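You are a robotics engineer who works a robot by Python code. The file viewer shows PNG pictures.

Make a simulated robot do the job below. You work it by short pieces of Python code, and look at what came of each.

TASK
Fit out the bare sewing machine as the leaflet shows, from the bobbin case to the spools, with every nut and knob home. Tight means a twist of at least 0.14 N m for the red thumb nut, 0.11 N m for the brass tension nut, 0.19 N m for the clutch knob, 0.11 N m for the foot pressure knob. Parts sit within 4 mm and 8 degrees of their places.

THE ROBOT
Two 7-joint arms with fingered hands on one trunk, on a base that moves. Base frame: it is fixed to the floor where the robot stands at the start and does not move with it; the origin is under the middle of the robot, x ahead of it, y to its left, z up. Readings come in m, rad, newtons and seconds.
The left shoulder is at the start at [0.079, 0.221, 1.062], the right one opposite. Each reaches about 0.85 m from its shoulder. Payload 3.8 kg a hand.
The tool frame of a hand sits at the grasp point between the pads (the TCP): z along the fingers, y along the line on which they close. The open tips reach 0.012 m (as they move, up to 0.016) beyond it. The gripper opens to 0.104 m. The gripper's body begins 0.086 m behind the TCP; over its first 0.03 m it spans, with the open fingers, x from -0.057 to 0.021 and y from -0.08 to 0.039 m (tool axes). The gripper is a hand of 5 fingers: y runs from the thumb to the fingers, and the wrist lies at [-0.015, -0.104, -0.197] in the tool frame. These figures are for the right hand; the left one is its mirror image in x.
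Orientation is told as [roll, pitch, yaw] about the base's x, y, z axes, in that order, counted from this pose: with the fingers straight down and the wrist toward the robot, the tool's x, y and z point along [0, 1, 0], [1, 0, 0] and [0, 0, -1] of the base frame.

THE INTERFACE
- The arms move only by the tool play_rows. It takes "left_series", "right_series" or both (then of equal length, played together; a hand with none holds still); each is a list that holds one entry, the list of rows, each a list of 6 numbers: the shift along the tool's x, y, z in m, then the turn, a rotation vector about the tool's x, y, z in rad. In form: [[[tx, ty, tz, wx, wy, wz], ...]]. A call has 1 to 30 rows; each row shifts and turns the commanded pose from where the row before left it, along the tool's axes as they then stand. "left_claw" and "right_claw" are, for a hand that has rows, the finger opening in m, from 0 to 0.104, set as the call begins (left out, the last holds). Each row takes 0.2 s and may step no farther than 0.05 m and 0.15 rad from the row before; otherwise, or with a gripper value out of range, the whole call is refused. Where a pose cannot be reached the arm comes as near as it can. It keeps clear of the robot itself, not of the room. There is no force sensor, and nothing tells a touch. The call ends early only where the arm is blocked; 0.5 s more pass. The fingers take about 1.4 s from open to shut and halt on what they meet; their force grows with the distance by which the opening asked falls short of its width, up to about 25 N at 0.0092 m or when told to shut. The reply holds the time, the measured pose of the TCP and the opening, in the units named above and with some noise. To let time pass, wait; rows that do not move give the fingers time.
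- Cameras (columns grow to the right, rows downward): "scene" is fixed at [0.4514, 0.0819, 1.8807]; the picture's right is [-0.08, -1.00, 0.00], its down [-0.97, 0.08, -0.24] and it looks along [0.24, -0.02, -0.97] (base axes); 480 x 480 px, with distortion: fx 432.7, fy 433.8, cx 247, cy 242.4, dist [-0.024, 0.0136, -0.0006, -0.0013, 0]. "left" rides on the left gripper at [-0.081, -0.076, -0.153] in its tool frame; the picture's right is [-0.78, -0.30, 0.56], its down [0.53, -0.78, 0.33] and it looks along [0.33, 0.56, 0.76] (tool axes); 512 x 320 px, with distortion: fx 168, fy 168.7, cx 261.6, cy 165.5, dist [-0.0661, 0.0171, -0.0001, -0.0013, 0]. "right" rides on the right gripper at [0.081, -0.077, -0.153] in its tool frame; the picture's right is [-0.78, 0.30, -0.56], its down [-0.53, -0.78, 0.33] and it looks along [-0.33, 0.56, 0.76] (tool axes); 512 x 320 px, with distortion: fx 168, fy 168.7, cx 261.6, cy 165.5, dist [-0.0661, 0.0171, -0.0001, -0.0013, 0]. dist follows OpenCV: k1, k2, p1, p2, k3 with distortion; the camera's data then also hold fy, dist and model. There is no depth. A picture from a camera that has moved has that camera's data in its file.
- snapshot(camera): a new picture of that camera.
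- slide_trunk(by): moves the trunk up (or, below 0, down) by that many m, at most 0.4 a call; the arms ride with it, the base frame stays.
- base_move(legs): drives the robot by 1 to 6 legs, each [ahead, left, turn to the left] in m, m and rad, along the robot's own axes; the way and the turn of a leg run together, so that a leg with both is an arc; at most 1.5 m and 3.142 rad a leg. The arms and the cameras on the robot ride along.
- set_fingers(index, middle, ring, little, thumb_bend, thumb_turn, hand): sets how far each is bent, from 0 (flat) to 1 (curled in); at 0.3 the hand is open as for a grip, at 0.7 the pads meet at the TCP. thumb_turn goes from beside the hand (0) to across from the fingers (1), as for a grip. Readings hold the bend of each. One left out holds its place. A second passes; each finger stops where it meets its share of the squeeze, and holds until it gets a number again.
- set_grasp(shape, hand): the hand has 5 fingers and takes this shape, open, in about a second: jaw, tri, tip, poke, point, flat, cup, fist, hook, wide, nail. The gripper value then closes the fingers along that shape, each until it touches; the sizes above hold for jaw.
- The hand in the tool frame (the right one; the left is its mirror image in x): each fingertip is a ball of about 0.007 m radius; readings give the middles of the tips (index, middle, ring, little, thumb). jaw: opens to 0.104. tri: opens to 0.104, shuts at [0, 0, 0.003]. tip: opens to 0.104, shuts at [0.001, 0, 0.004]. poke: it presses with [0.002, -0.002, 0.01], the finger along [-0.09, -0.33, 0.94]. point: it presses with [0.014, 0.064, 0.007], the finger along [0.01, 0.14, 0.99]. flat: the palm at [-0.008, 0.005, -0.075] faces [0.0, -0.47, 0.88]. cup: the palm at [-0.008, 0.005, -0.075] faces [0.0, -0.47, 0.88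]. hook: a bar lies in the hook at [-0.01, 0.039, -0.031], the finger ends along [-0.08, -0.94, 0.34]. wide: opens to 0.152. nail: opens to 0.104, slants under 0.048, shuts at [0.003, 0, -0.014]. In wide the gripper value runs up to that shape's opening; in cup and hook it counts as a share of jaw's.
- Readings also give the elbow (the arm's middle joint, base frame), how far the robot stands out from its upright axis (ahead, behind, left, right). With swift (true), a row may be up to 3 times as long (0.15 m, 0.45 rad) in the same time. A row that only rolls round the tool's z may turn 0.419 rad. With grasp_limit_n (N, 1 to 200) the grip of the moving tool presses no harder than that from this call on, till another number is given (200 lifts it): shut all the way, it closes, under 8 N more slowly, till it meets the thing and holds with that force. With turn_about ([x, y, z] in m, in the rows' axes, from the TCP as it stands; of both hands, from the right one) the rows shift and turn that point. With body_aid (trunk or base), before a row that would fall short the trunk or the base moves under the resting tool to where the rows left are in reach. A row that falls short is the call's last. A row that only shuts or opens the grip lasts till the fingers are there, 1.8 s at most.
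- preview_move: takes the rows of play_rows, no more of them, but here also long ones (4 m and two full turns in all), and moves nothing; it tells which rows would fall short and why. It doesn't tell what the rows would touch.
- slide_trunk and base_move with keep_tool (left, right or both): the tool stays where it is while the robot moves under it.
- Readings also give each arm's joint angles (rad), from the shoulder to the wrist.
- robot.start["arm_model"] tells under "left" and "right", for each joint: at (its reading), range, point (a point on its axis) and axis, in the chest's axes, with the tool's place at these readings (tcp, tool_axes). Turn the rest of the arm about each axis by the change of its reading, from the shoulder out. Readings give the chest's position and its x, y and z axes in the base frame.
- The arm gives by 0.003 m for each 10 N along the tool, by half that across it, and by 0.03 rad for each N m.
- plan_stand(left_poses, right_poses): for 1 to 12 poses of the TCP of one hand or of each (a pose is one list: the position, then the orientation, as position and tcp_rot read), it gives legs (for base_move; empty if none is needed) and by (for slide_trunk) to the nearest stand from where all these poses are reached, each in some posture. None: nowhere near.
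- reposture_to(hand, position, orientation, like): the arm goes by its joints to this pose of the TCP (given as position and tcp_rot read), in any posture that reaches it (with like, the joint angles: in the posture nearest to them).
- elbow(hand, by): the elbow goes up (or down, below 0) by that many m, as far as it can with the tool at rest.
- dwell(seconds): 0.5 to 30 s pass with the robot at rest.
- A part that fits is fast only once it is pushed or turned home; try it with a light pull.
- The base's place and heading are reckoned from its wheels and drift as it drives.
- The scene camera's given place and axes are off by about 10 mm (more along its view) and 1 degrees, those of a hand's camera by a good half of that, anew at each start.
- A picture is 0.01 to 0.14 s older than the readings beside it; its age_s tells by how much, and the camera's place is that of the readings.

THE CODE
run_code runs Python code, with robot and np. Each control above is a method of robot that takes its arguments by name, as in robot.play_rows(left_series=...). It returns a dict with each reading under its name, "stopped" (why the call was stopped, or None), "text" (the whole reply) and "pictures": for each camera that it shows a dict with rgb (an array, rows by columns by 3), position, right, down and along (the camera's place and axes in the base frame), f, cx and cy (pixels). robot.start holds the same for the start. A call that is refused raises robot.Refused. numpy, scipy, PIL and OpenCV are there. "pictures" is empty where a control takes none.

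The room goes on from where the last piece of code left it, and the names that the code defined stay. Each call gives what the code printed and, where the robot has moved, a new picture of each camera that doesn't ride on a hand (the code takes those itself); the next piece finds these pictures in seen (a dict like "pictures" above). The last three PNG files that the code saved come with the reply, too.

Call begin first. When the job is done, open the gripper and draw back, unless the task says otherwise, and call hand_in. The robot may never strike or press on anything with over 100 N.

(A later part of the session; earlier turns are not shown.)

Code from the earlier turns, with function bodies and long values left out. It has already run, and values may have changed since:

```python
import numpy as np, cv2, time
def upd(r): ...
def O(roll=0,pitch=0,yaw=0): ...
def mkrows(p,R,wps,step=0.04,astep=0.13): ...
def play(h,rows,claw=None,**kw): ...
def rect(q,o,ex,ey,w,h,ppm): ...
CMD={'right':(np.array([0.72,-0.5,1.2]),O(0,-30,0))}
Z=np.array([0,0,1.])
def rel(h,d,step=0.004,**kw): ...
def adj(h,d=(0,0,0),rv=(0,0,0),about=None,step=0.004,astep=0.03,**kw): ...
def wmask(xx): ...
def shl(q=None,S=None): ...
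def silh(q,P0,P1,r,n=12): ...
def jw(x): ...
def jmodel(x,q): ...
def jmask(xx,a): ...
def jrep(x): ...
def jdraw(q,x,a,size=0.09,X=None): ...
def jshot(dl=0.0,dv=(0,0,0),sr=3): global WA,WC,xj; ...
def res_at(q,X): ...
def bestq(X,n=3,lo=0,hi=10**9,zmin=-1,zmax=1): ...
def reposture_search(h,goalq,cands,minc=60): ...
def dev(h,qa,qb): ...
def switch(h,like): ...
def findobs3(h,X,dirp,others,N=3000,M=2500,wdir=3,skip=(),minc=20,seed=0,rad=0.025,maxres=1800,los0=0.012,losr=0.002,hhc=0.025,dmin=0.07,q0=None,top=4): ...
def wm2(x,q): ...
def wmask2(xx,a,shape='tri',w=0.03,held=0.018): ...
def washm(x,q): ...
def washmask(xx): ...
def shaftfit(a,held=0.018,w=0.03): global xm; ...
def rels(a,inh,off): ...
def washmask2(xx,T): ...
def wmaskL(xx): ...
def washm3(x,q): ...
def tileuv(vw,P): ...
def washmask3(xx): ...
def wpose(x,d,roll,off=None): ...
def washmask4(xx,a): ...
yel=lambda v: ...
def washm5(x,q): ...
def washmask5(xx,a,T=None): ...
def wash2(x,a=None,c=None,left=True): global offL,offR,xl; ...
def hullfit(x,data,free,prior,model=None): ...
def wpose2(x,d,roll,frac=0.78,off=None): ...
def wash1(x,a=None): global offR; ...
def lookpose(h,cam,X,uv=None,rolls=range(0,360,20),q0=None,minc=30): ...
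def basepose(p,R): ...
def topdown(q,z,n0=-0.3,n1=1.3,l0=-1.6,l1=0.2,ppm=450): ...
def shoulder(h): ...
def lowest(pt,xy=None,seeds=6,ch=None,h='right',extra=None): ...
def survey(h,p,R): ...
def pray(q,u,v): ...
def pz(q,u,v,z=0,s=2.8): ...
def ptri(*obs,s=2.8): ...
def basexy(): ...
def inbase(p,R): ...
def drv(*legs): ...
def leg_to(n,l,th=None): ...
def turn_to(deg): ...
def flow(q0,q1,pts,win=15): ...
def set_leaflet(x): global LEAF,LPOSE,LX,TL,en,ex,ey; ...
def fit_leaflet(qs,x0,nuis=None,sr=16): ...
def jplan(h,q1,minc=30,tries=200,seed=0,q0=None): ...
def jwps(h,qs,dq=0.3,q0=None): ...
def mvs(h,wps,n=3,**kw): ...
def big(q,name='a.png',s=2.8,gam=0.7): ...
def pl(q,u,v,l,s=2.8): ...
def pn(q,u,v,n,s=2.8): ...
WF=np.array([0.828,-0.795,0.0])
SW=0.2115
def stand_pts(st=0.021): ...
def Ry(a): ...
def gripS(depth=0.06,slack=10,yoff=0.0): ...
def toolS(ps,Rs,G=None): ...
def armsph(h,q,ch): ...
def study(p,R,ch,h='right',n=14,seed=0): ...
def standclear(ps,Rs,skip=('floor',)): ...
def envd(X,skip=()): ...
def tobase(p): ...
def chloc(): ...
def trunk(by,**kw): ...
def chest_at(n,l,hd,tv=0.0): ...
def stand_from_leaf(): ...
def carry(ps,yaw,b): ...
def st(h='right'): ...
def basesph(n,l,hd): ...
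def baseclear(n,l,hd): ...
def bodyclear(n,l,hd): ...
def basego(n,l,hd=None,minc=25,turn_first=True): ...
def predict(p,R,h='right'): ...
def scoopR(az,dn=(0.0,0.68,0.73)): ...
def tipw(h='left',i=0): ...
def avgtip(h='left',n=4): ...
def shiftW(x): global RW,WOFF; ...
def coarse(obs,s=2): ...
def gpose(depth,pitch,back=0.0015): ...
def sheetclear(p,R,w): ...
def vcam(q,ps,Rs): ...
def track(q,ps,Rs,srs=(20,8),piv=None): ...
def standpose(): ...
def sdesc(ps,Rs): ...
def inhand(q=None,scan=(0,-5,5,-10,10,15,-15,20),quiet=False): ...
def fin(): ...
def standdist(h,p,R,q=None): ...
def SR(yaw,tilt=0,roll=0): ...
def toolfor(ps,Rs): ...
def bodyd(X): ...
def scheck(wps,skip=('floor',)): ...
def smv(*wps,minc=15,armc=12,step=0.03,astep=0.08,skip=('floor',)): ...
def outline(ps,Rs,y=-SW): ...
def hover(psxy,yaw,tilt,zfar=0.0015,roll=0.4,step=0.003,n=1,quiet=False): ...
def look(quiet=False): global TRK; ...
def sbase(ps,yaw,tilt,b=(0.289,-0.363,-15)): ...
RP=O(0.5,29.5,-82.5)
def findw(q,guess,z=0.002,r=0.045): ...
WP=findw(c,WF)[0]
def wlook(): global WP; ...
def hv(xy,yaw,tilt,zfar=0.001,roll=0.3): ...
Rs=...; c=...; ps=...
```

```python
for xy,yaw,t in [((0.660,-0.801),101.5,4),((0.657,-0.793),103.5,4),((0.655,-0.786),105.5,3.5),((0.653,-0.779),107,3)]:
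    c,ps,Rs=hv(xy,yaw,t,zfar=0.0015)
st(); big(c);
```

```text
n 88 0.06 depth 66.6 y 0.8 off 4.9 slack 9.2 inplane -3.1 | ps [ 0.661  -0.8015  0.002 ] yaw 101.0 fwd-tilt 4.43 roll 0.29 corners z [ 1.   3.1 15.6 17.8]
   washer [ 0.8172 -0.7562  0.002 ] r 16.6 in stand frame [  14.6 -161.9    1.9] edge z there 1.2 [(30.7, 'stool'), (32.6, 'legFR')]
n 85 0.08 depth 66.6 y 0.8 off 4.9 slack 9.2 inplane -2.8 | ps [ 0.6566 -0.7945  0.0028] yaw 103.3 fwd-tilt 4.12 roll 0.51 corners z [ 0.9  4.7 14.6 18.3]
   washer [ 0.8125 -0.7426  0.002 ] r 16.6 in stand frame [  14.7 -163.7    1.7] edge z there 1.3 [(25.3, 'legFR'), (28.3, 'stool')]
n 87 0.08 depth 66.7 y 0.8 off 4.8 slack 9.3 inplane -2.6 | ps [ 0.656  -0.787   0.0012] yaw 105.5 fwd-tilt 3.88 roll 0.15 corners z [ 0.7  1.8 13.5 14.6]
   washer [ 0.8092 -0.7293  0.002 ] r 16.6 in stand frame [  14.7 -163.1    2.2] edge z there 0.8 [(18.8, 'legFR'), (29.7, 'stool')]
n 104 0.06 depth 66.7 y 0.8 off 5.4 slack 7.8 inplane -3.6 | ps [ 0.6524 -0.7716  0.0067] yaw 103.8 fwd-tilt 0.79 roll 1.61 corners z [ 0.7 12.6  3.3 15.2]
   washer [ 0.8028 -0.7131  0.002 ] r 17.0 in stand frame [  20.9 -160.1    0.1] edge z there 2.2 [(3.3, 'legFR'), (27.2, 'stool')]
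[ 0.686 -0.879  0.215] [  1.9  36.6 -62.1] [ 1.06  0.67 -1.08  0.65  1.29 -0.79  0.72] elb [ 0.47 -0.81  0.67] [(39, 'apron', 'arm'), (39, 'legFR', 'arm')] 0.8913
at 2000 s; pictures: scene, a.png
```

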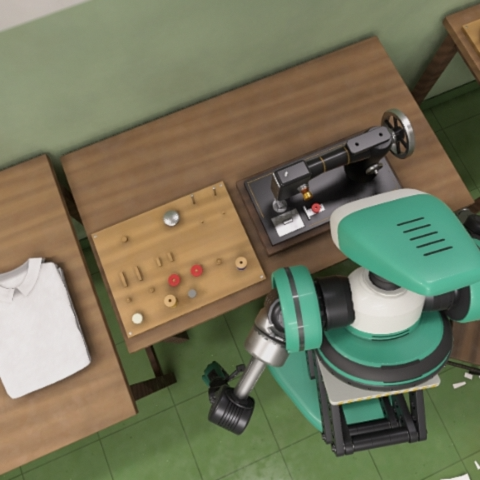

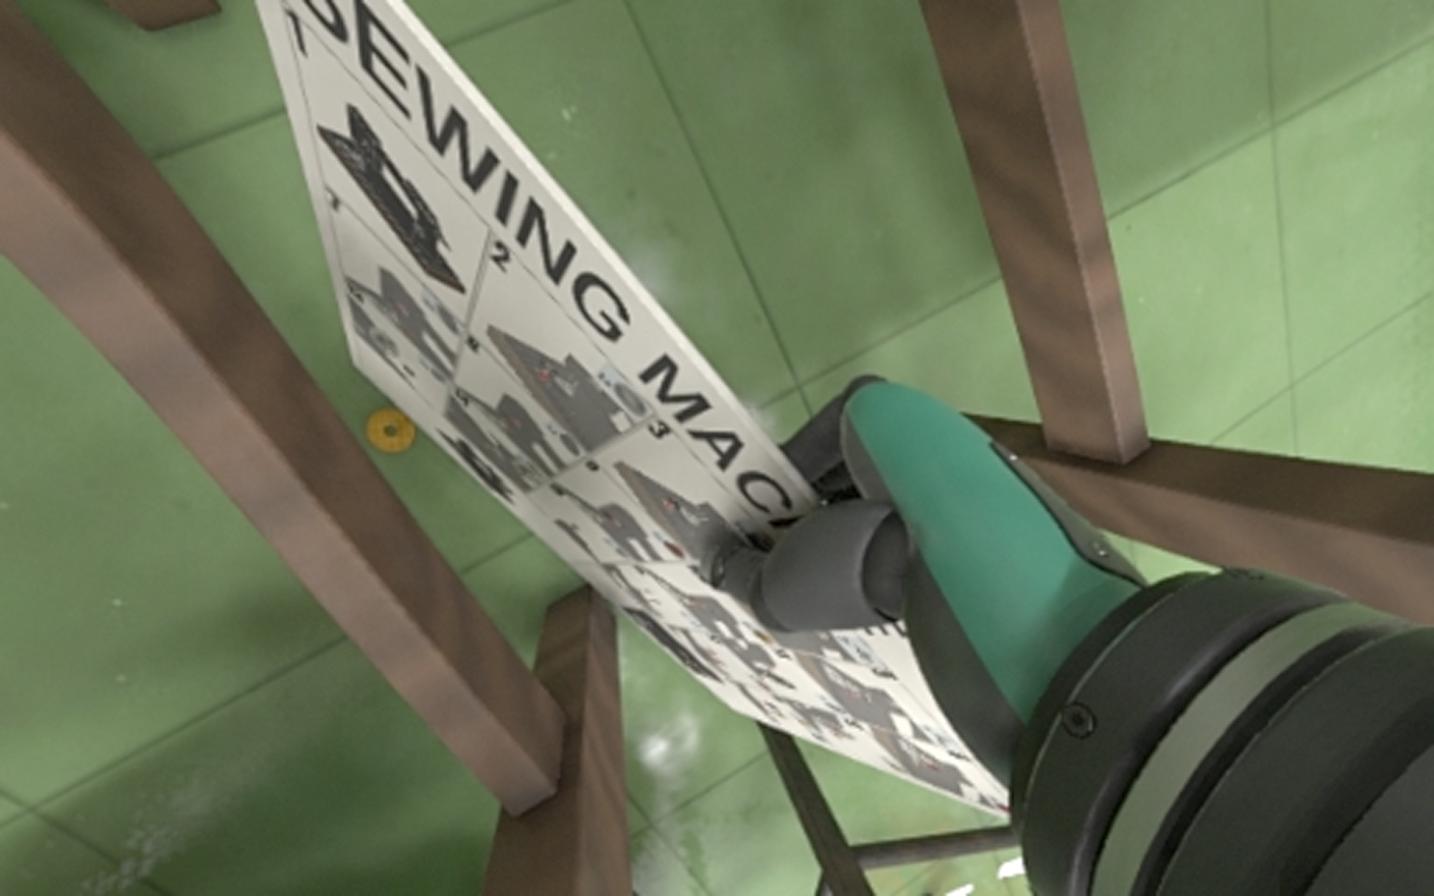

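```python
for xy,yaw,t in [((0.651,-0.774),107,2),((0.650,-0.772),109.5,2),((0.649,-0.770),112,1.5)]:
    c,ps,Rs=hv(xy,yaw,t,zfar=0.0015)
st(); big(c);
```

```text
n 101 0.06 depth 66.3 y 2.8 off 4.5 slack 7.7 inplane -3.8 | ps [ 0.6537 -0.7727  0.0021] yaw 107.9 fwd-tilt 2.37 roll -0.37 corners z [ 3.5  0.8 11.3  8.6]
   washer [ 0.8013 -0.7077  0.002 ] r 18.4 in stand frame [  16.5 -160.5   -0.5] edge z there 3.2 [(6.2, 'legFR'), (16.6, 'railR')]
n 104 0.07 depth 66.1 y 2.6 off 4.6 slack 7.8 inplane -4.5 | ps [ 0.6525 -0.7703  0.0029] yaw 109.2 fwd-tilt 1.94 roll -0.42 corners z [ 4.4  1.3 10.9  7.8]
   washer [ 0.8026 -0.7088  0.002 ] r 15.9 in stand frame [   8.8 -162.    -1.8] edge z there 4.1 [(4.2, 'legFR'), (13.1, 'railR')]
n 100 0.08 depth 66.2 y 2.3 off 4.8 slack 7.7 inplane -4.8 | ps [ 0.6497 -0.7691  0.003 ] yaw 112.8 fwd-tilt 1.15 roll -0.40 corners z [4.5 1.5 8.3 5.4]
   washer [ 0.7783 -0.6695  0.002 ] r 21.0 in stand frame [  42.1 -157.1   -1.2] edge z there 4.1 [(-0.3, 'railR'), (2.6, 'legFR')]
[ 0.69  -0.872  0.212] [  1.7  35.9 -54.4] [ 1.08  0.64 -1.09  0.61  1.27 -0.79  0.59] elb [ 0.48 -0.8   0.66] [(27, 'apron', 'arm'), (27, 'legFR', 'arm')] 0.8913
at 2004 s; pictures: scene, a.png
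```

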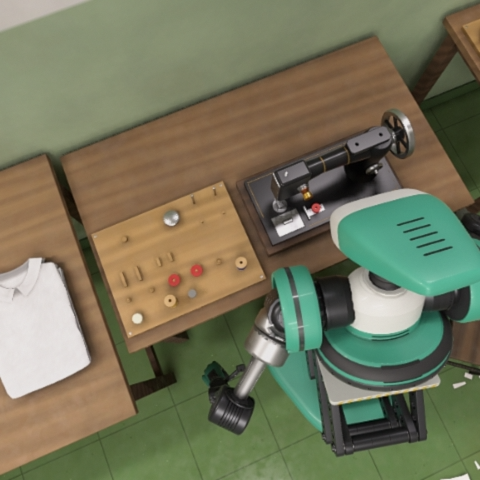

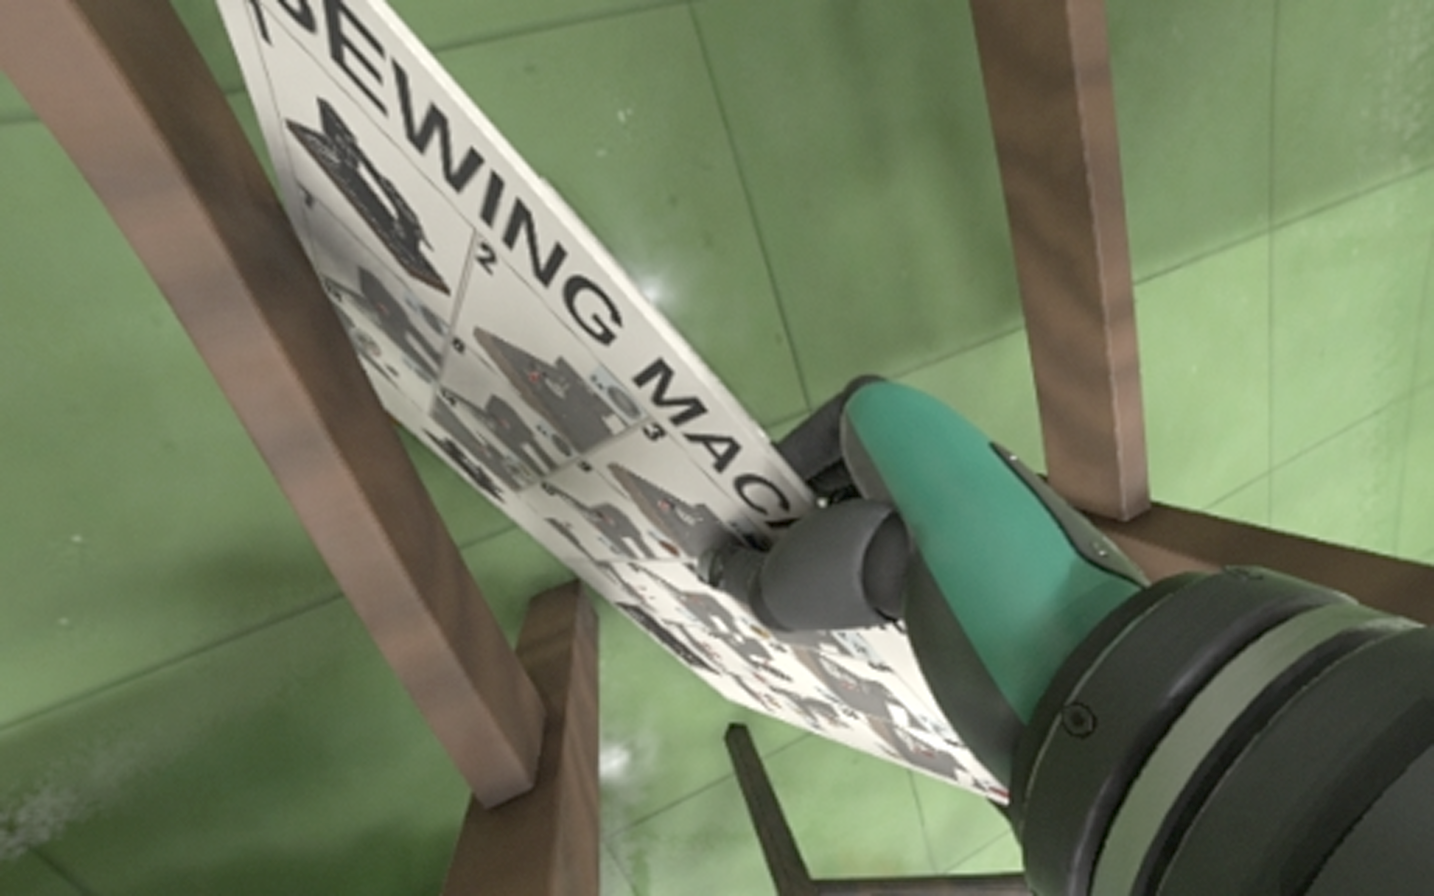

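```python
WP=np.array([0.803,-0.709,0.002])
nrm=Rs[:,0]*[1,1,0]
rel('right',-nrm*0.005+Z*0.004,step=0.003); rel('right',-nrm*0.008+Z*0.004,step=0.003); look()
hover((0.658,-0.79),105,3,zfar=0.008,roll=0.5); c,ps,Rs=wlook(); big(c);
```

```text
n 93 0.08 depth 66.3 y 1.7 off 5.0 slack 9.3 inplane -4.2 | ps [ 0.6559 -0.7868  0.0065] yaw 114.6 fwd-tilt 2.97 roll -1.20 corners z [10.9  2.1 20.8 11.9]
n 89 0.07 depth 66.3 y 1.7 off 5.0 slack 9.7 inplane -4.7 | ps [ 0.6589 -0.7913  0.0109] yaw 105.2 fwd-tilt 3.15 roll 0.11 corners z [10.5 11.3 20.9 21.8]
n 89 0.08 depth 66.3 y 1.7 off 5.0 slack 9.7 inplane -4.7 | ps [ 0.6589 -0.7913  0.0109] yaw 105.2 fwd-tilt 3.14 roll 0.11 corners z [10.5 11.3 20.9 21.7]
   washer [ 0.802  -0.7065  0.002 ] r 16.6 in stand frame [  44.8 -160.3   -6.2] edge z there 10.6 [(23.8, 'legFR'), (33.0, 'stool')]
at 2009 s; pictures: scene, a.png
```

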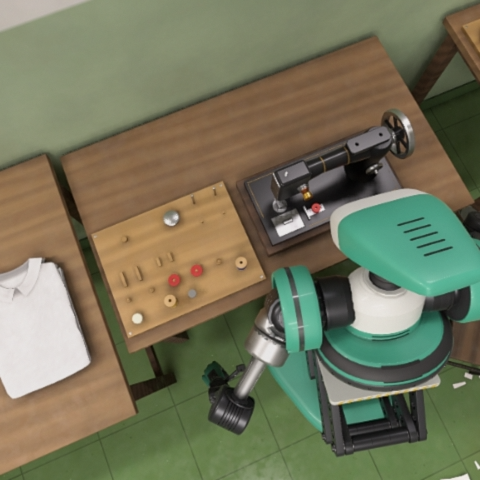

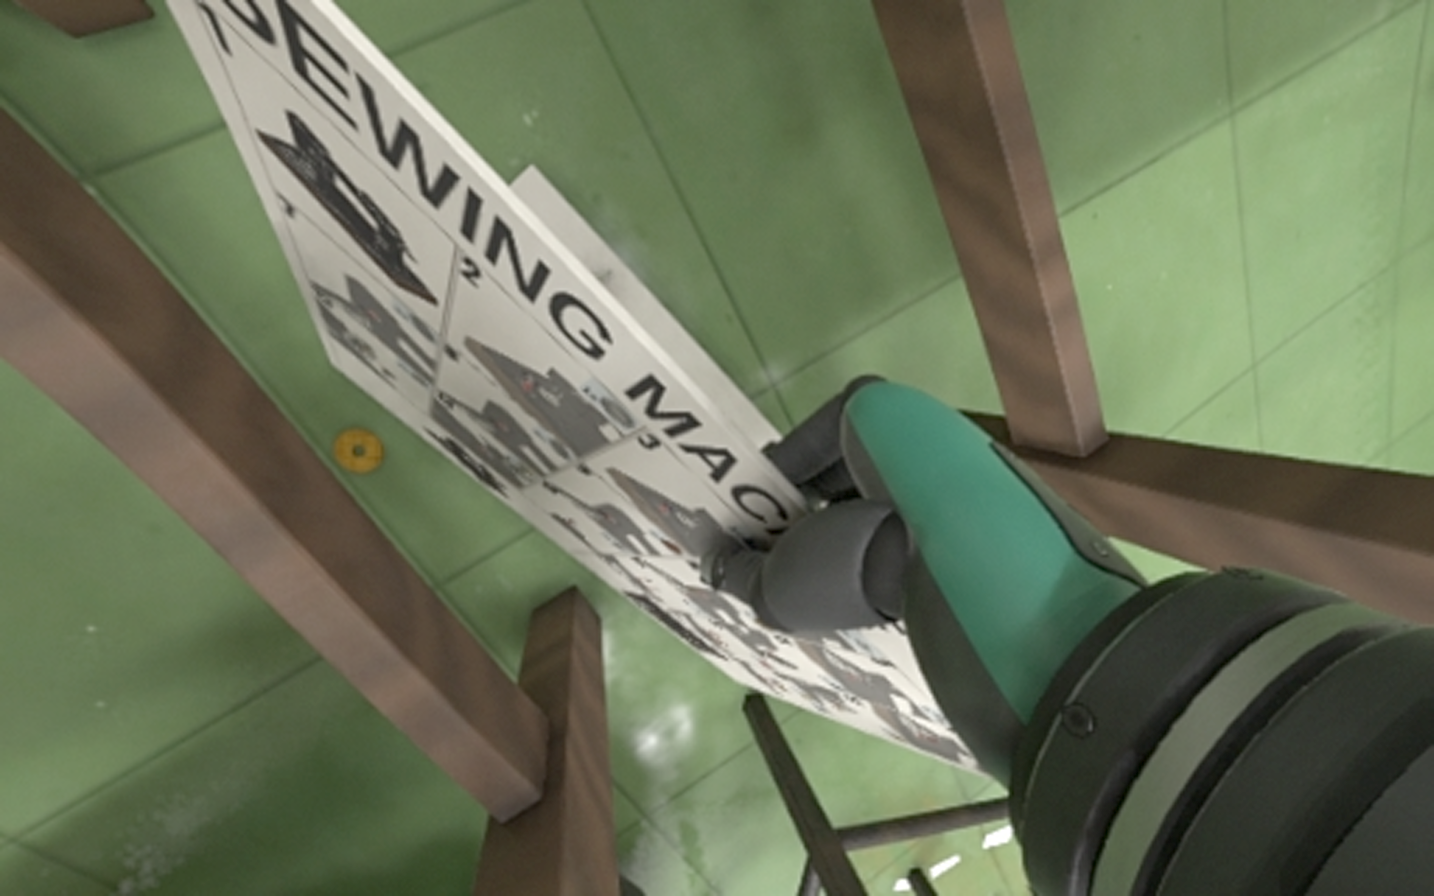

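```python
def findw(q,guess,z=0.002,r=0.045):
    im=rect(q,np.array([guess[0]+r,guess[1]+r,z]),np.array([0,-1.,0]),np.array([-1.,0,0]),2*r,2*r,2000).astype(float)
    m=((im[...,0]>1.08*im[...,1])&(im[...,2]<0.42*im[...,1])&(im[...,0]>35)).astype(np.uint8)
    n,lab,stt,cen=cv2.connectedComponentsWithStats(m)
    if n<2 or stt[1:,4].max()<400: return None
    k=1+stt[1:,4].argmax(); pts=np.argwhere(lab==k)[:,::-1].astype(np.float32); (u,v),rad=cv2.minEnclosingCircle(pts)
    return np.array([guess[0]+r-v/2000,guess[1]+r-u/2000,z]),rad/2000
for xy,yaw,t in [((0.652,-0.792),107,3),((0.650,-0.787),108.5,3),((0.648,-0.781),110,2.5),((0.647,-0.776),111.5,2)]:
    c,ps,Rs=hv(xy,yaw,t,zfar=0.0,roll=0.7)
st(); big(c);
```

```text
n 94 0.08 depth 66.3 y 1.7 off 5.0 slack 9.5 inplane -5.0 | ps [ 0.6537 -0.7889  0.002 ] yaw 106.8 fwd-tilt 2.63 roll 0.28 corners z [ 0.9  3.   9.6 11.7]
   washer [ 0.8014 -0.706   0.002 ] r 16.7 in stand frame [  36.7 -165.3    2.6] edge z there 1.1 [(20.4, 'legFR'), (30.9, 'stool')]
n 92 0.08 depth 66.3 y 1.6 off 5.1 slack 9.2 inplane -5.0 | ps [ 0.6507 -0.7875  0.0038] yaw 108.5 fwd-tilt 2.85 roll 0.56 corners z [ 1.8  5.9 11.2 15.3]
   washer [ 0.8017 -0.7056  0.002 ] r 17.0 in stand frame [  29.9 -169.2    1.3] edge z there 2.2 [(19.3, 'legFR'), (25.6, 'railR')]
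n 89 0.08 depth 66.2 y 1.6 off 5.0 slack 9.6 inplane -5.3 | ps [ 0.6496 -0.7834  0.0017] yaw 110.4 fwd-tilt 3.16 roll 0.33 corners z [ 0.5  2.9 11.  13.4]
   washer [ 0.8019 -0.707   0.002 ] r 16.9 in stand frame [  18.5 -169.3    2.3] edge z there 0.7 [(15.8, 'legFR'), (17.3, 'railR')]
n 88 0.07 depth 66.3 y 1.6 off 5.1 slack 9.9 inplane -5.7 | ps [ 0.6482 -0.7749  0.0023] yaw 110.9 fwd-tilt 1.97 roll 0.56 corners z [ 0.2  4.4  6.8 11. ]
   washer [ 0.8003 -0.7019  0.002 ] r 16.6 in stand frame [  14.  -168.2    1.8] edge z there 0.7 [(7.5, 'legFR'), (10.0, 'railR')]
[ 0.687 -0.875  0.213] [ -2.2  37.7 -60.5] [ 1.13  0.59 -1.14  0.5   1.31 -0.84  0.62] elb [ 0.5  -0.79  0.67] [(11, 'apron', 'arm'), (11, 'legFR', 'arm')] 0.8924
at 2013 s; pictures: scene, a.png
```

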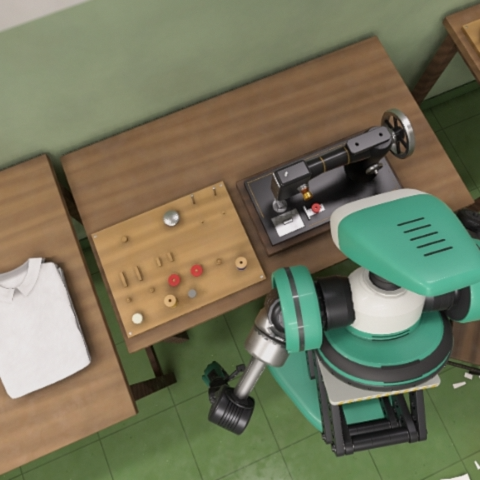

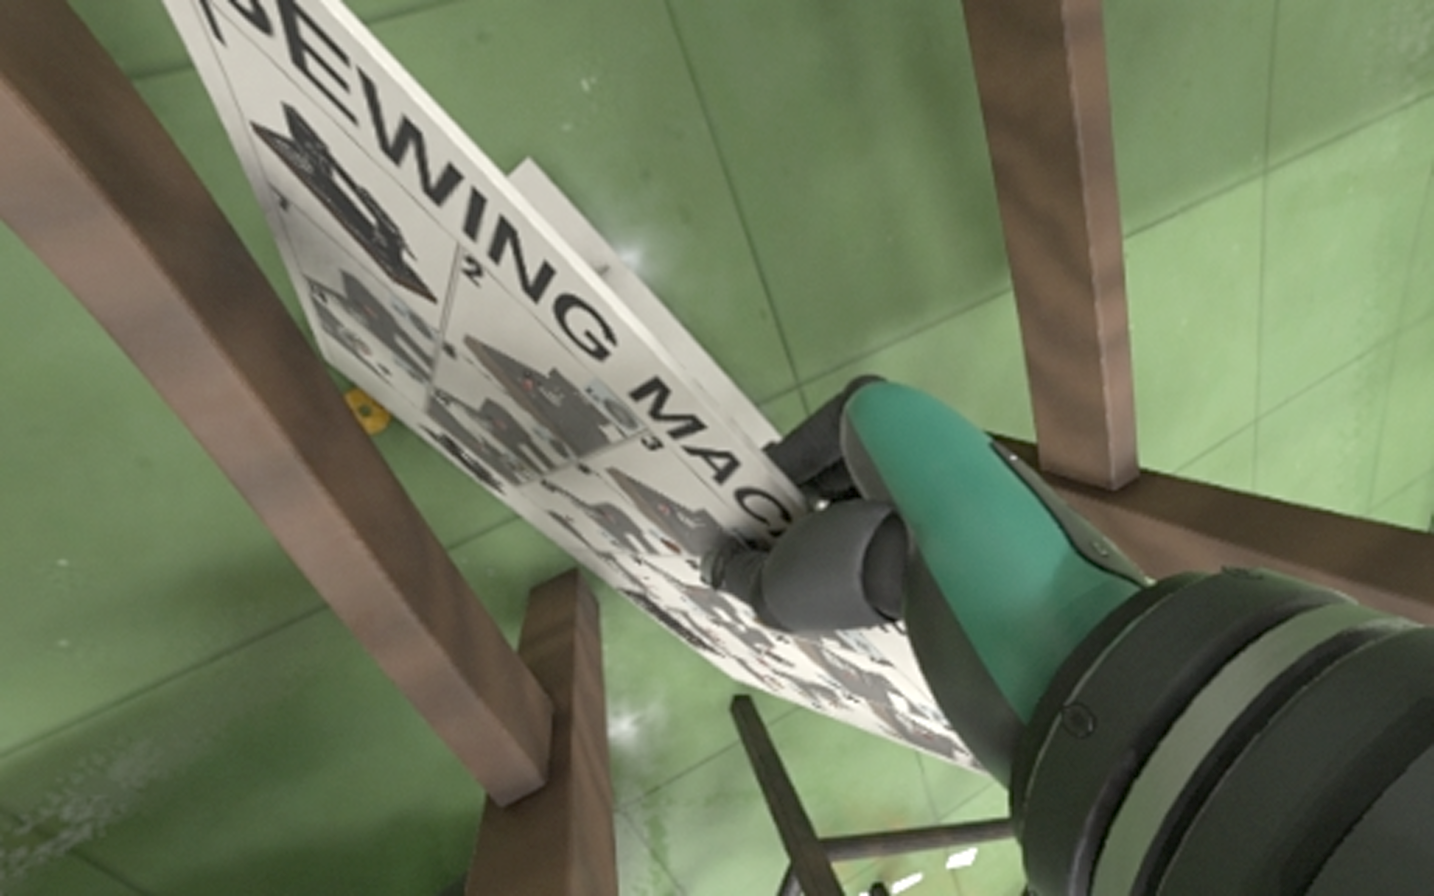

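```python
adj('right',d=(-0.002,0.004,-0.0005),rv=(0,0,np.radians(2.0)),step=0.002,astep=0.012); c,ps,Rs=wlook(); st()
nrm=Rs[:,0]*[1,1,0]
rel('right',-nrm*0.006+Z*0.004,step=0.003); rel('right',-nrm*0.012+Z*0.006,step=0.004); look()
smv((np.array([0.68,-0.915,0.25]),O(0.5,32,-75)),minc=5,armc=8,step=0.008,astep=0.03); c,ps,Rs=wlook(); big(c);
```

```text
n 86 0.07 depth 66.3 y 1.6 off 5.1 slack 9.8 inplane -6.1 | ps [ 0.6442 -0.7735  0.0014] yaw 112.9 fwd-tilt 2.17 roll 0.10 corners z [1.1 1.8 8.3 9. ]
   washer not seen
[ 0.685 -0.872  0.212] [ -2.2  37.4 -58.5] [ 1.12  0.61 -1.15  0.56  1.28 -0.83  0.63] elb [ 0.49 -0.79  0.67] [(16, 'apron', 'arm'), (16, 'legFR', 'arm')] 0.8924
n 88 0.08 depth 66.2 y 1.6 off 5.1 slack 9.8 inplane -4.8 | ps [ 0.6463 -0.7915  0.0108] yaw 113.6 fwd-tilt 2.31 roll 1.33 corners z [ 5.9 15.7 13.6 23.4]
stand clr (22.4, 'railR') [ 0.68  -0.915  0.248] [  0.7  32.  -75. ] [ 1.04  0.85 -1.11  0.89  1.19 -0.8   1.1 ] elb [ 0.44 -0.84  0.69] [(62, 'table', 'arm'), (75, 'apron', 'arm')] 0.8924
n 92 0.08 depth 66.4 y 1.4 off 5.0 slack 8.6 inplane -5.2 | ps [ 0.6806 -0.822   0.0303] yaw 95.0 fwd-tilt 6.03 roll -2.12 corners z [38.1 22.5 58.1 42.5]
   washer [ 0.7961 -0.6938  0.002 ] r 16.6 in stand frame [ 120.1 -125.5  -20.5] edge z there 35.0 [(47.2, 'stool'), (51.7, 'legFR')]
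at 2019 s; pictures: scene, a.png
```

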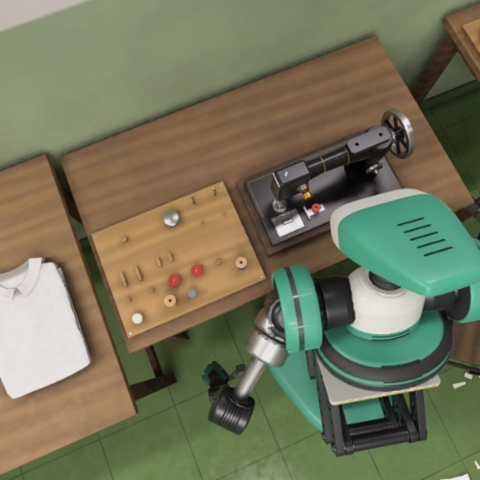

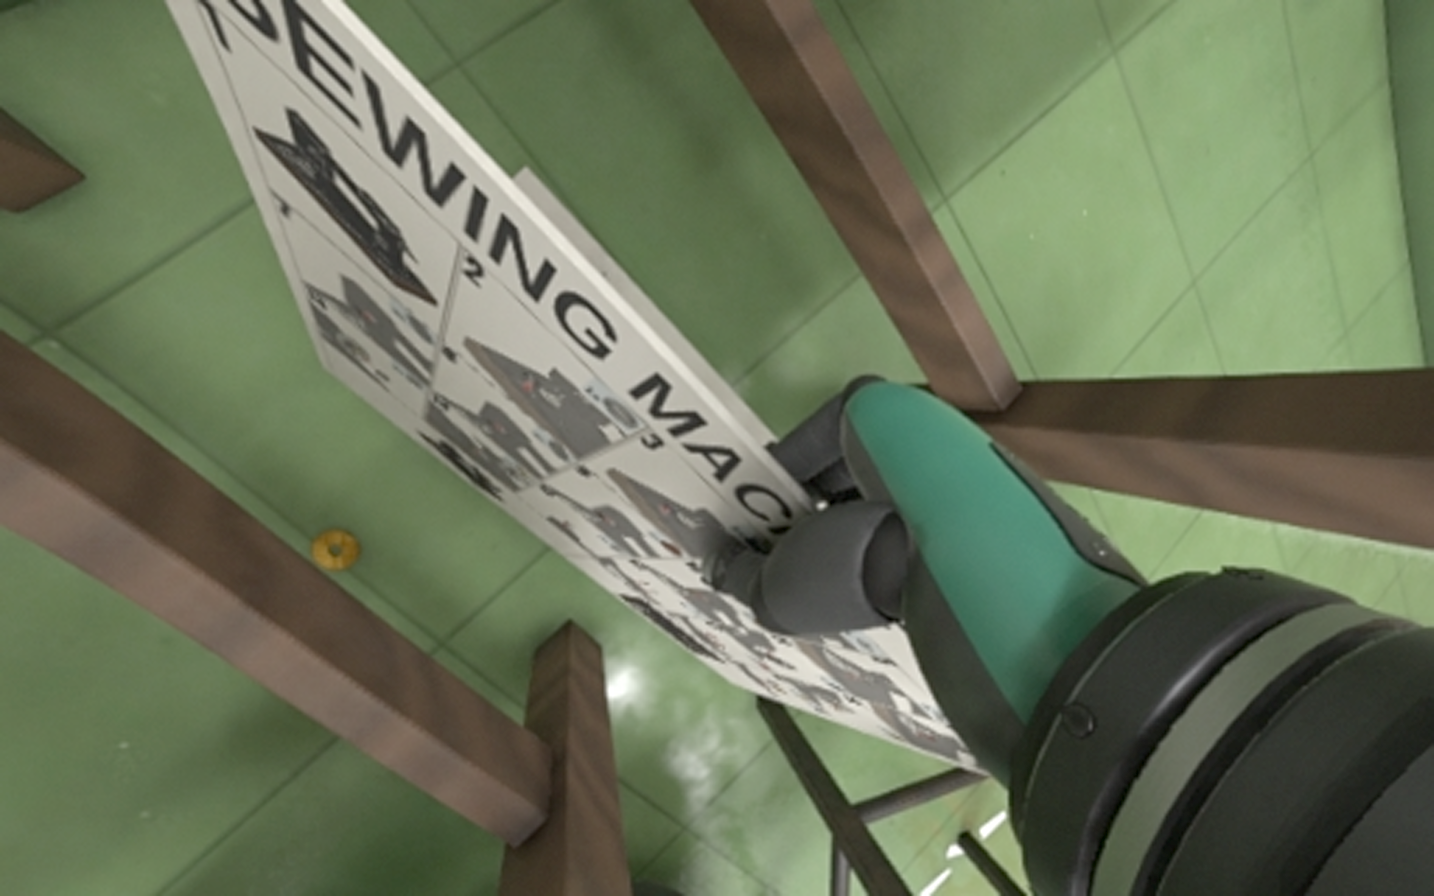

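```python
for z in (0.30,0.42,0.54):
    smv((np.array([0.687,-0.929,z]),RP),minc=18,step=0.02); look()
trunk(0.1); st(); look(); trunk(0.1); st(); c,ps,Rs=look()
upd(robot.elbow(hand='right',by=-0.04)); st()
```

```text
stand clr (51.7, 'legR2') [ 0.688 -0.928  0.298] [  0.5  29.5 -82.4] [ 1.07  1.01 -1.13  1.14  1.13 -0.89  1.38] elb [ 0.42 -0.87  0.72] [(75, 'table', 'arm'), (82, 'legR2', 'little')] 0.891
n 94 0.06 depth 66.3 y 1.4 off 5.1 slack 7.1 inplane -4.9 | ps [ 0.6989 -0.8409  0.079 ] yaw 87.2 fwd-tilt 7.05 roll -1.64 corners z [ 85.1  73.  108.4  96.3]
stand clr (52.9, 'railR2') [ 0.687 -0.929  0.417] [  0.5  29.5 -82.4] [ 1.1   1.29 -1.03  1.53  1.18 -1.09  1.48] elb [ 0.38 -0.9   0.79] [(72, 'tableR', 'wrist'), (73, 'table', 'arm')] 0.891
n 95 0.06 depth 66.3 y 1.4 off 5.1 slack 7.3 inplane -5.0 | ps [ 0.6988 -0.8414  0.1959] yaw 87.4 fwd-tilt 7.26 roll -1.88 corners z [202.9 189.  226.9 213. ]
stand clr (56.3, 'legR2') [ 0.687 -0.93   0.538] [  0.5  29.5 -82.4] [ 1.18  1.48 -0.9   1.74  1.32 -1.31  1.47] elb [ 0.35 -0.91  0.84] [(67, 'tableR', 'palm'), (69, 'apronR', 'little')] 0.891
n 95 0.06 depth 66.3 y 1.4 off 5.1 slack 7.2 inplane -4.9 | ps [ 0.6979 -0.8416  0.3184] yaw 87.4 fwd-tilt 7.17 roll -1.61 corners z [324.3 312.5 348.1 336.2]
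trunk (np.float64(0.0602), np.float64(1.0151), np.float64(18.9)) [-0.101, 0.355] stands [0.575, 0.382, 0.509, 0.549]
[ 0.687 -0.928  0.636] [  0.5  29.6 -82.4] [ 0.82  1.16 -0.6   1.5   1.09 -1.45  1.36] elb [ 0.35 -0.88  0.9 ] [(41, 'tableR', 'little'), (69, 'apronR', 'little')] 1.0151
n 97 0.07 depth 66.3 y 1.4 off 5.1 slack 7.2 inplane -4.5 | ps [ 0.6971 -0.8406  0.4156] yaw 87.4 fwd-tilt 7.10 roll -1.23 corners z [420.1 411.  443.6 434.5]
trunk (np.float64(0.0189), np.float64(1.1266), np.float64(9.91)) [-0.201, 0.255] stands [0.576, 0.382, 0.508, 0.531]
[ 0.687 -0.929  0.735] [  0.6  29.6 -82.3] [ 0.7   0.85 -0.37  1.26  0.8  -1.56  1.18] elb [ 0.36 -0.83  0.96] [(41, 'tableR', 'little'), (93, 'apronR', 'little')] 1.1266
n 94 0.06 depth 66.4 y 1.5 off 5.1 slack 7.2 inplane -4.6 | ps [ 0.6973 -0.8411  0.515 ] yaw 87.5 fwd-tilt 7.02 roll -1.44 corners z [520.3 509.7 543.6 533. ]
[ 0.688 -0.929  0.738] [  0.8  29.6 -82.4] [ 0.64  0.62 -0.03  1.26  0.47 -1.69  1.01] elb [ 0.38 -0.79  0.92] [(41, 'tableR', 'little'), (93, 'apronR', 'little')] 1.1272
at 2028 s; pictures: scene
```

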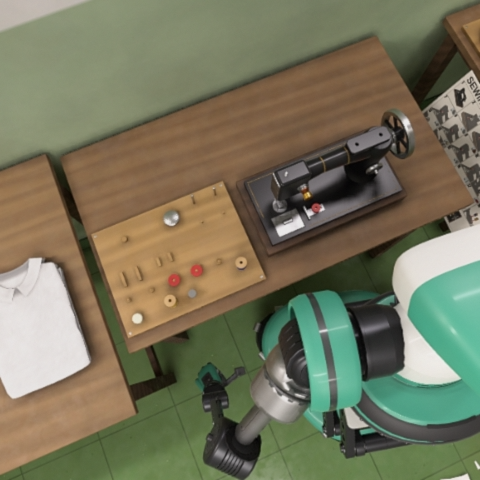

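```python
for n in (0.56,0.43,0.30):
    smv((np.array([n,-0.932,0.75]),RP),minc=25,step=0.025); look()
basego(0.25,-0.30,-15); basego(0.05,-0.2,0,turn_first=False); basego(-0.2,-0.1,0); look(); st(); st('left')
```

```text
stand clr (45.9, 'apronR') [ 0.561 -0.932  0.752] [  0.6  29.5 -82.2] [ 0.12  0.72  0.34  1.71  0.61 -1.78  0.99] elb [ 0.26 -0.79  0.91] [(39, 'tableR', 'little'), (98, 'legR2', 'ring')] 1.1272
n 95 0.06 depth 66.3 y 1.6 off 5.1 slack 7.4 inplane -4.7 | ps [ 0.5718 -0.845   0.5315] yaw 87.5 fwd-tilt 7.30 roll -1.67 corners z [537.7 525.4 561.8 549.5]
stand clr (42.1, 'legR2') [ 0.431 -0.931  0.752] [  0.6  29.5 -82.2] [-0.3   0.57  0.76  1.96  0.68 -1.76  0.81] elb [ 0.16 -0.74  0.9 ] [(83, 'tableR', 'index'), (149, 'legR2', 'index')] 1.1272
n 100 0.07 depth 66.3 y 1.6 off 5.1 slack 7.4 inplane -5.1 | ps [ 0.4435 -0.8442  0.532 ] yaw 87.2 fwd-tilt 7.27 roll -2.00 corners z [539.4 524.6 563.4 548.6]
stand clr (39.7, 'legR2') [ 0.3   -0.931  0.752] [  0.6  29.5 -82.3] [-0.57  0.36  1.09  2.04  0.78 -1.69  0.54] elb [ 0.1  -0.67  0.92] [(162, 'tableR', 'cam'), (256, 'table', 'cam')] 1.1277
n 95 0.07 depth 66.2 y 1.7 off 5.1 slack 7.1 inplane -4.9 | ps [ 0.3115 -0.8431  0.5319] yaw 87.3 fwd-tilt 7.05 roll -1.77 corners z [538.5 525.4 561.8 548.7]
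base clr (49, 'stool')
None [ 0.246 -0.295 -0.26 ]
base clr (64, 'stool')
None [ 0.051 -0.203 -0.257]
None [ 0.052 -0.204 -0.001]
base clr (69, 'stool:stand')
None [-0.196 -0.098 -0.005]
n 99 0.07 depth 66.2 y 1.7 off 5.1 slack 6.5 inplane -4.4 | ps [-0.0611 -0.5543  0.535 ] yaw 101.9 fwd-tilt 6.49 roll -1.10 corners z [539.  530.9 560.5 552.4]
[-0.048 -0.644  0.755] [  0.6  29.5 -67.7] [-0.57  0.36  1.09  2.04  0.78 -1.7   0.54] elb [-0.31 -0.45  0.92] [(310, 'stool', 'index'), (536, 'table', 'cam')] 1.1282
[-0.187  0.325  0.403] [-6.8 18.9 33.1] [-0.68  0.63 -0.21  1.14  0.63  0.06  0.65] elb [-0.3   0.29  0.94] [(388, 'floor', 'mid'), (549, 'side', 'arm')] 1.1282
at 2040 s; pictures: scene
```

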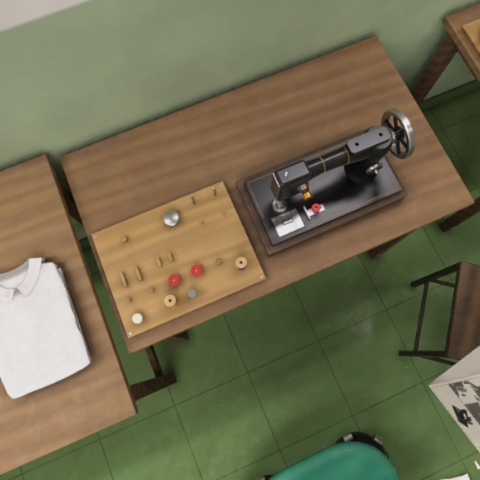

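```python
smv(toolfor((0.18,-0.42,0.53),SR(110,8)),toolfor((0.28,-0.33,0.5),SR(150,12)),toolfor((0.30,-0.30,0.42),SR(178,14))); look()
trunk(-0.2); look(); st()
smv(toolfor((0.32,-0.30,0.10),SR(178,20))); look()
smv(toolfor((0.32,-0.30,0.05),SR(178,30)),astep=0.04); look()
smv(toolfor((0.32,-0.30,0.04),SR(178,33)),astep=0.04); look(); fin()
```

```text
stand clr (70.3, 'apron') [ 0.361 -0.303  0.648] [-2.1 22.6  6.9] [ 0.71  0.36 -0.54  1.23  0.47 -1.34  0.21] elb [ 0.03 -0.41  0.9 ] [(129, 'table', 'little'), (148, 'apron', 'little')] 1.1283
n 107 0.06 depth 65.9 y 1.9 off 5.1 slack 4.8 inplane -5.7 | ps [ 0.2915 -0.2965  0.4215] yaw 177.2 fwd-tilt 11.78 roll -0.70 corners z [424.1 418.9 462.9 457.7]
trunk (np.float64(0.1167), np.float64(0.8949), np.float64(30.4)) [-0.002, 0.455] stands [0.632, 0.387, 0.508, 0.408]
n 108 0.06 depth 65.9 y 1.9 off 5.1 slack 4.2 inplane -5.5 | ps [ 0.2917 -0.2986  0.2235] yaw 177.8 fwd-tilt 11.67 roll -0.53 corners z [225.4 221.5 263.8 260. ]
[ 0.362 -0.305  0.451] [-2.  22.2  7.4] [ 0.74  0.44 -0.35  1.79  0.39 -1.58  0.26] elb [ 0.04 -0.43  0.62] [(165, 'apron', 'little'), (181, 'table', 'wrist')] 0.8949
stand clr (168.5, 'stool') [ 0.357 -0.302  0.333] [-3.8 14.4  6.9] [ 0.6   0.4  -0.41  1.59  0.22 -1.13  0.28] elb [-0.   -0.42  0.6 ] [(235, 'apron', 'wrist'), (236, 'stool', 'arm')] 0.8947
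n 117 0.06 depth 65.8 y 1.9 off 5.2 slack -0.1 inplane -6.0 | ps [ 0.3014 -0.299   0.1024] yaw 177.1 fwd-tilt 15.33 roll 0.29 corners z [101.3 103.4 151.5 153.7]
stand clr (172.2, 'stool') [ 0.315 -0.3    0.285] [-6.1  0.   7.3] [ 0.32  0.39 -0.39  1.64 -0.1  -0.72  0.45] elb [-0.08 -0.42  0.6 ] [(254, 'stool', 'arm'), (275, 'floor', 'index')] 0.8947
n 123 0.05 depth 65.8 y 1.9 off 5.4 slack -8.2 inplane -7.8 | ps [ 0.2861 -0.2962  0.0507] yaw 176.0 fwd-tilt 21.62 roll -0.19 corners z [ 51.4  50.  121.4 120. ]
stand clr (166.0, 'stool') [ 0.301 -0.301  0.274] [ -8.4 -11.    9.3] [ 0.17  0.29 -0.29  1.61 -0.42 -0.42  0.56] elb [-0.12 -0.39  0.6 ] [(264, 'floor', 'thumb'), (270, 'stool', 'arm')] 0.8947
n 122 0.04 depth 65.8 y 1.9 off 5.5 slack -9.9 inplane -8.5 | ps [ 0.312  -0.2979  0.038 ] yaw 177.3 fwd-tilt 31.12 roll -0.48 corners z [ 39.8  36.2 138.  134.4]
  w 0.0001 tips y [ 7.1  5.6  3.5  5.6 -6.2] z [  3.9   2.9  -0.1 -13.1   3.1]
at 2055 s; pictures: scene
```

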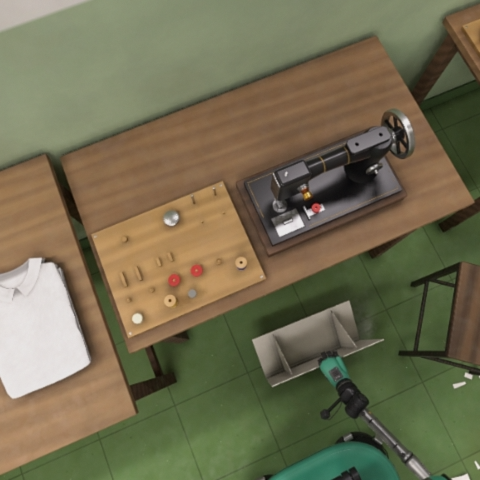

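```python
def hov(xy,yaw,tilt,z=0.0,roll=0.0,step=0.004,quiet=False):
    p1,R1=toolfor(np.r_[xy,z],SR(yaw,tilt,roll)); pr=predict(p1,R1); assert pr[0]<1e-3 and pr[3][0][0]>10,pr
    pm,Rm=TRK; dR=R1@Rm.T; p,R=CMD['right']; p2=p+(p1-pm); R2=dR@R
    play('right',mkrows(p,R,[(p2,R2)],step,0.02)); CMD['right']=(p2,R2); return look(quiet)
hov((0.33,-0.3),177,34,0.008); hov((0.33,-0.3),177,34,-0.0005)
adj('right',rv=(np.radians(5),0,0),about=CMD['right'][0],astep=0.02); look()
for k in range(4): rel('right',(-0.012,0,0),step=0.004); look()
st(); fin()
```

```text
n 121 0.04 depth 65.8 y 1.8 off 5.5 slack -10.2 inplane -8.5 | ps [ 0.3287 -0.3006  0.0078] yaw 177.3 fwd-tilt 33.76 roll 0.30 corners z [  6.7   8.9 112.3 114.5]
n 121 0.04 depth 66.0 y 1.8 off 5.4 slack -10.8 inplane -8.1 | ps [ 0.3293 -0.3009  0.0012] yaw 177.4 fwd-tilt 33.79 roll 0.47 corners z [ -0.5   3.  105.2 108.6]
n 119 0.04 depth 65.9 y 1.8 off 5.5 slack -11.2 inplane -3.4 | ps [ 0.3286 -0.3008  0.0016] yaw 177.2 fwd-tilt 33.68 roll 0.38 corners z [  0.2   3.  105.6 108.4]
n 118 0.04 depth 65.7 y 1.7 off 5.5 slack -8.7 inplane -2.8 | ps [ 0.3279 -0.302   0.0017] yaw 177.5 fwd-tilt 36.34 roll 0.57 corners z [ -0.4   3.8 112.2 116.4]
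n 119 0.05 depth 65.7 y 1.6 off 5.4 slack -7.6 inplane -2.7 | ps [ 0.321  -0.3019  0.0017] yaw 178.7 fwd-tilt 37.47 roll 0.59 corners z [ -0.4   3.9 115.1 119.5]
n 118 0.05 depth 65.7 y 1.8 off 5.3 slack -8.5 inplane -2.7 | ps [ 0.3057 -0.3022  0.0018] yaw 178.1 fwd-tilt 36.66 roll 0.58 corners z [ -0.4   3.9 113.1 117.3]
n 119 0.06 depth 65.7 y 1.8 off 5.3 slack -8.1 inplane -2.6 | ps [ 0.2947 -0.3019  0.0016] yaw 177.7 fwd-tilt 37.00 roll 0.54 corners z [ -0.4   3.6 114.  118. ]
[ 0.261 -0.299  0.236] [ -4.5 -15.    7.4] [ 0.06  0.14 -0.15  1.5  -0.6  -0.13  0.64] elb [-0.15 -0.36  0.6 ] [(223, 'floor', 'thumb'), (270, 'stool', 'wrist')] 0.8912
  w 0.0001 tips y [ 7.1  5.6  2.6  5.6 -6.2] z [  3.9   2.9  -0.9 -13.1   3.1]
at 2063 s; pictures: scene
```

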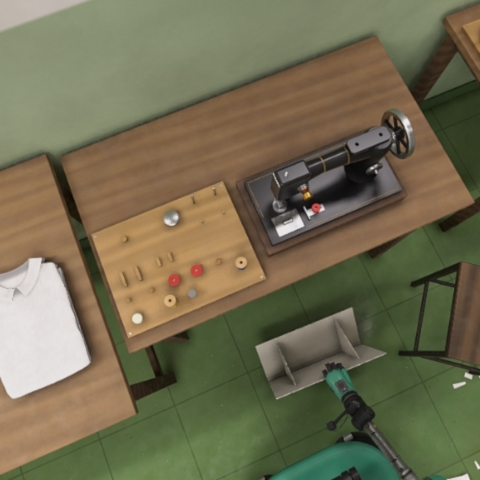

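```python
rel('right',(0.01,0,0.03),step=0.008); look(); smv(toolfor((0.32,-0.255,0.035),SR(177,31,0)),astep=0.04); look()
basego(0.1,-0.26,0); basego(0.28,-0.29,0); c,ps,Rs=wlook(); st(); st('left'); big(c);
```

```text
n 120 0.04 depth 65.7 y 1.9 off 5.3 slack -11.2 inplane -4.7 | ps [ 0.2909 -0.2942  0.0299] yaw 175.5 fwd-tilt 33.39 roll -1.27 corners z [ 34.6  25.2 139.1 129.8]
stand clr (170.4, 'stool') [ 0.309 -0.254  0.271] [ -5.  -12.1   7.9] [ 0.21  0.21 -0.34  1.57 -0.51 -0.42  0.64] elb [-0.11 -0.37  0.59] [(258, 'floor', 'thumb'), (300, 'stool', 'arm')] 0.8911
n 120 0.04 depth 65.7 y 1.9 off 5.3 slack -11.1 inplane -5.3 | ps [ 0.3196 -0.2511  0.0341] yaw 176.4 fwd-tilt 31.05 roll -0.59 corners z [ 36.3  31.9 134.3 129.9]
base clr (81, 'stool')
None [-0.196 -0.098 -0.   ]
None [ 0.103 -0.258 -0.001]
base clr (71, 'apron:right')
None [ 0.283 -0.293 -0.003]
n 121 0.04 depth 65.8 y 1.9 off 5.4 slack -11.0 inplane -5.3 | ps [ 0.7992 -0.4446  0.0336] yaw 176.3 fwd-tilt 31.12 roll -0.71 corners z [ 36.3  31.  134.4 129.2]
   washer [ 0.7871 -0.701   0.002 ] r 13.6 in stand frame [ 12.3 257.1 -25.7] edge z there 30.4 [(79.8, 'railR'), (136.9, 'legBR')]
[ 0.788 -0.449  0.271] [ -4.9 -12.3   7.9] [ 0.21  0.21 -0.34  1.57 -0.5  -0.42  0.64] elb [ 0.37 -0.57  0.59] [(71, 'apron', 'arm'), (94, 'table', 'arm')] 0.8916
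[0.294 0.131 0.202] [-6.6 19.1 33. ] [-0.61  0.62 -0.1   1.26  0.62  0.2   0.64] elb [0.23 0.1  0.75] [(96, 'table', 'arm'), (114, 'board', 'arm')] 0.8916
at 2071 s; pictures: scene, a.png
```

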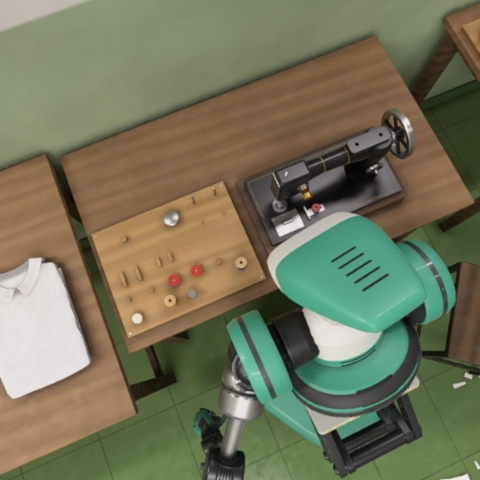

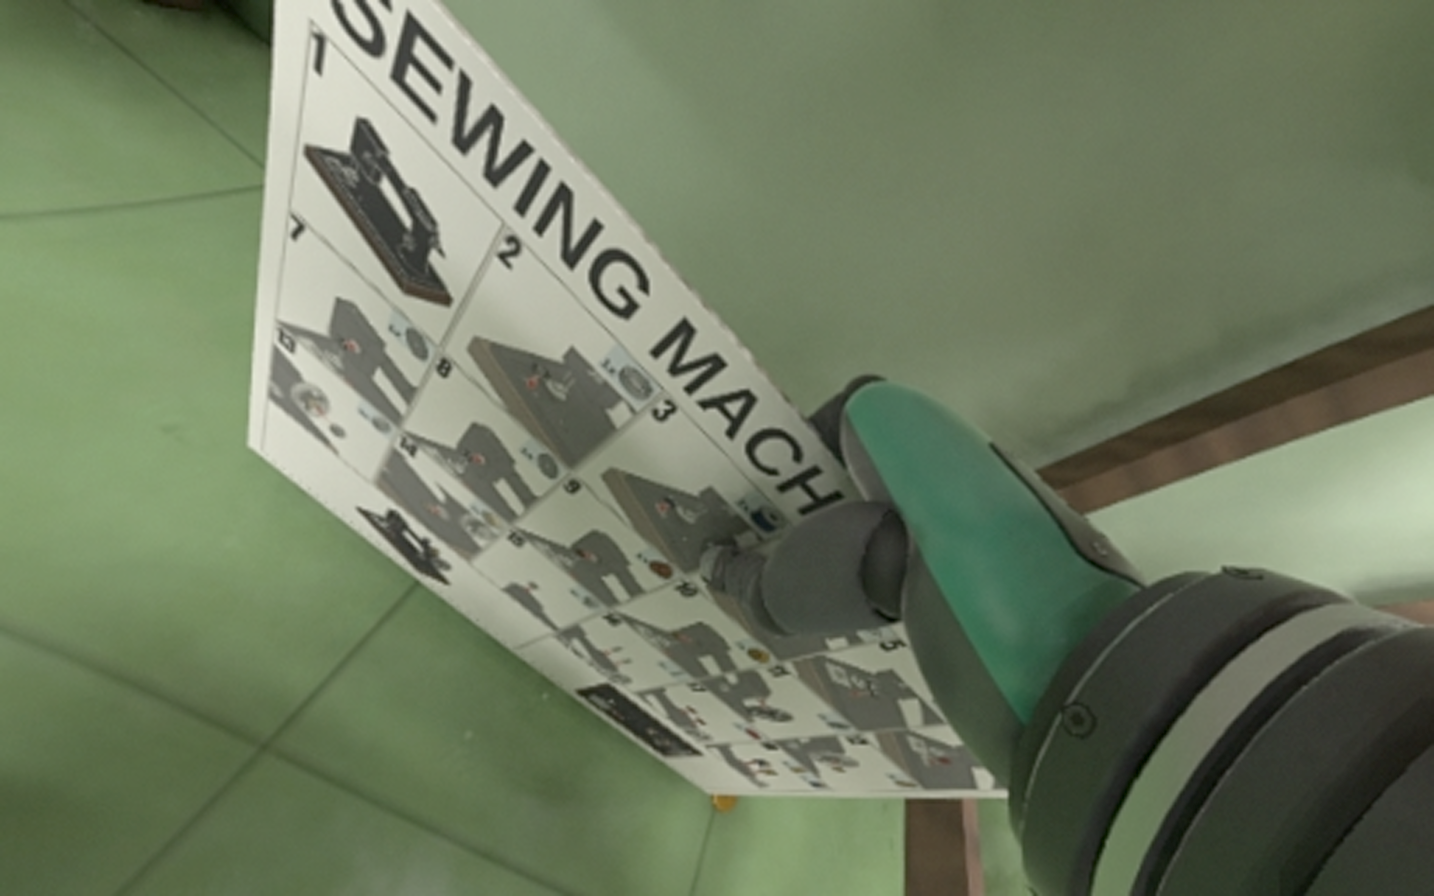

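```python
WP=np.array([0.796,-0.697,0.002])
smv(toolfor((0.875,-0.48,0.022),SR(168,32,-0.5)),astep=0.03,step=0.012); c,ps,Rs=wlook(); big(c);
```

```text
stand clr (41.5, 'railR') [ 0.86  -0.48   0.258] [ -5.5 -13.1  -0.2] [ 0.45  0.21 -0.38  1.32 -0.62 -0.46  0.9 ] elb [ 0.44 -0.56  0.58] [(47, 'apron', 'arm'), (74, 'table', 'arm')] 0.892
n 120 0.05 depth 65.6 y 2.1 off 5.2 slack -11.4 inplane -5.8 | ps [ 0.8735 -0.4772  0.0213] yaw 169.0 fwd-tilt 31.64 roll -0.76 corners z [ 24.2  18.5 123.8 118.2]
   washer [ 0.7948 -0.6983  0.002 ] r 16.5 in stand frame [ 39.8 231.9   5.5] edge z there 18.2 [(46.3, 'railR'), (74.5, 'wall')]
at 2073 s; pictures: scene, a.png
```

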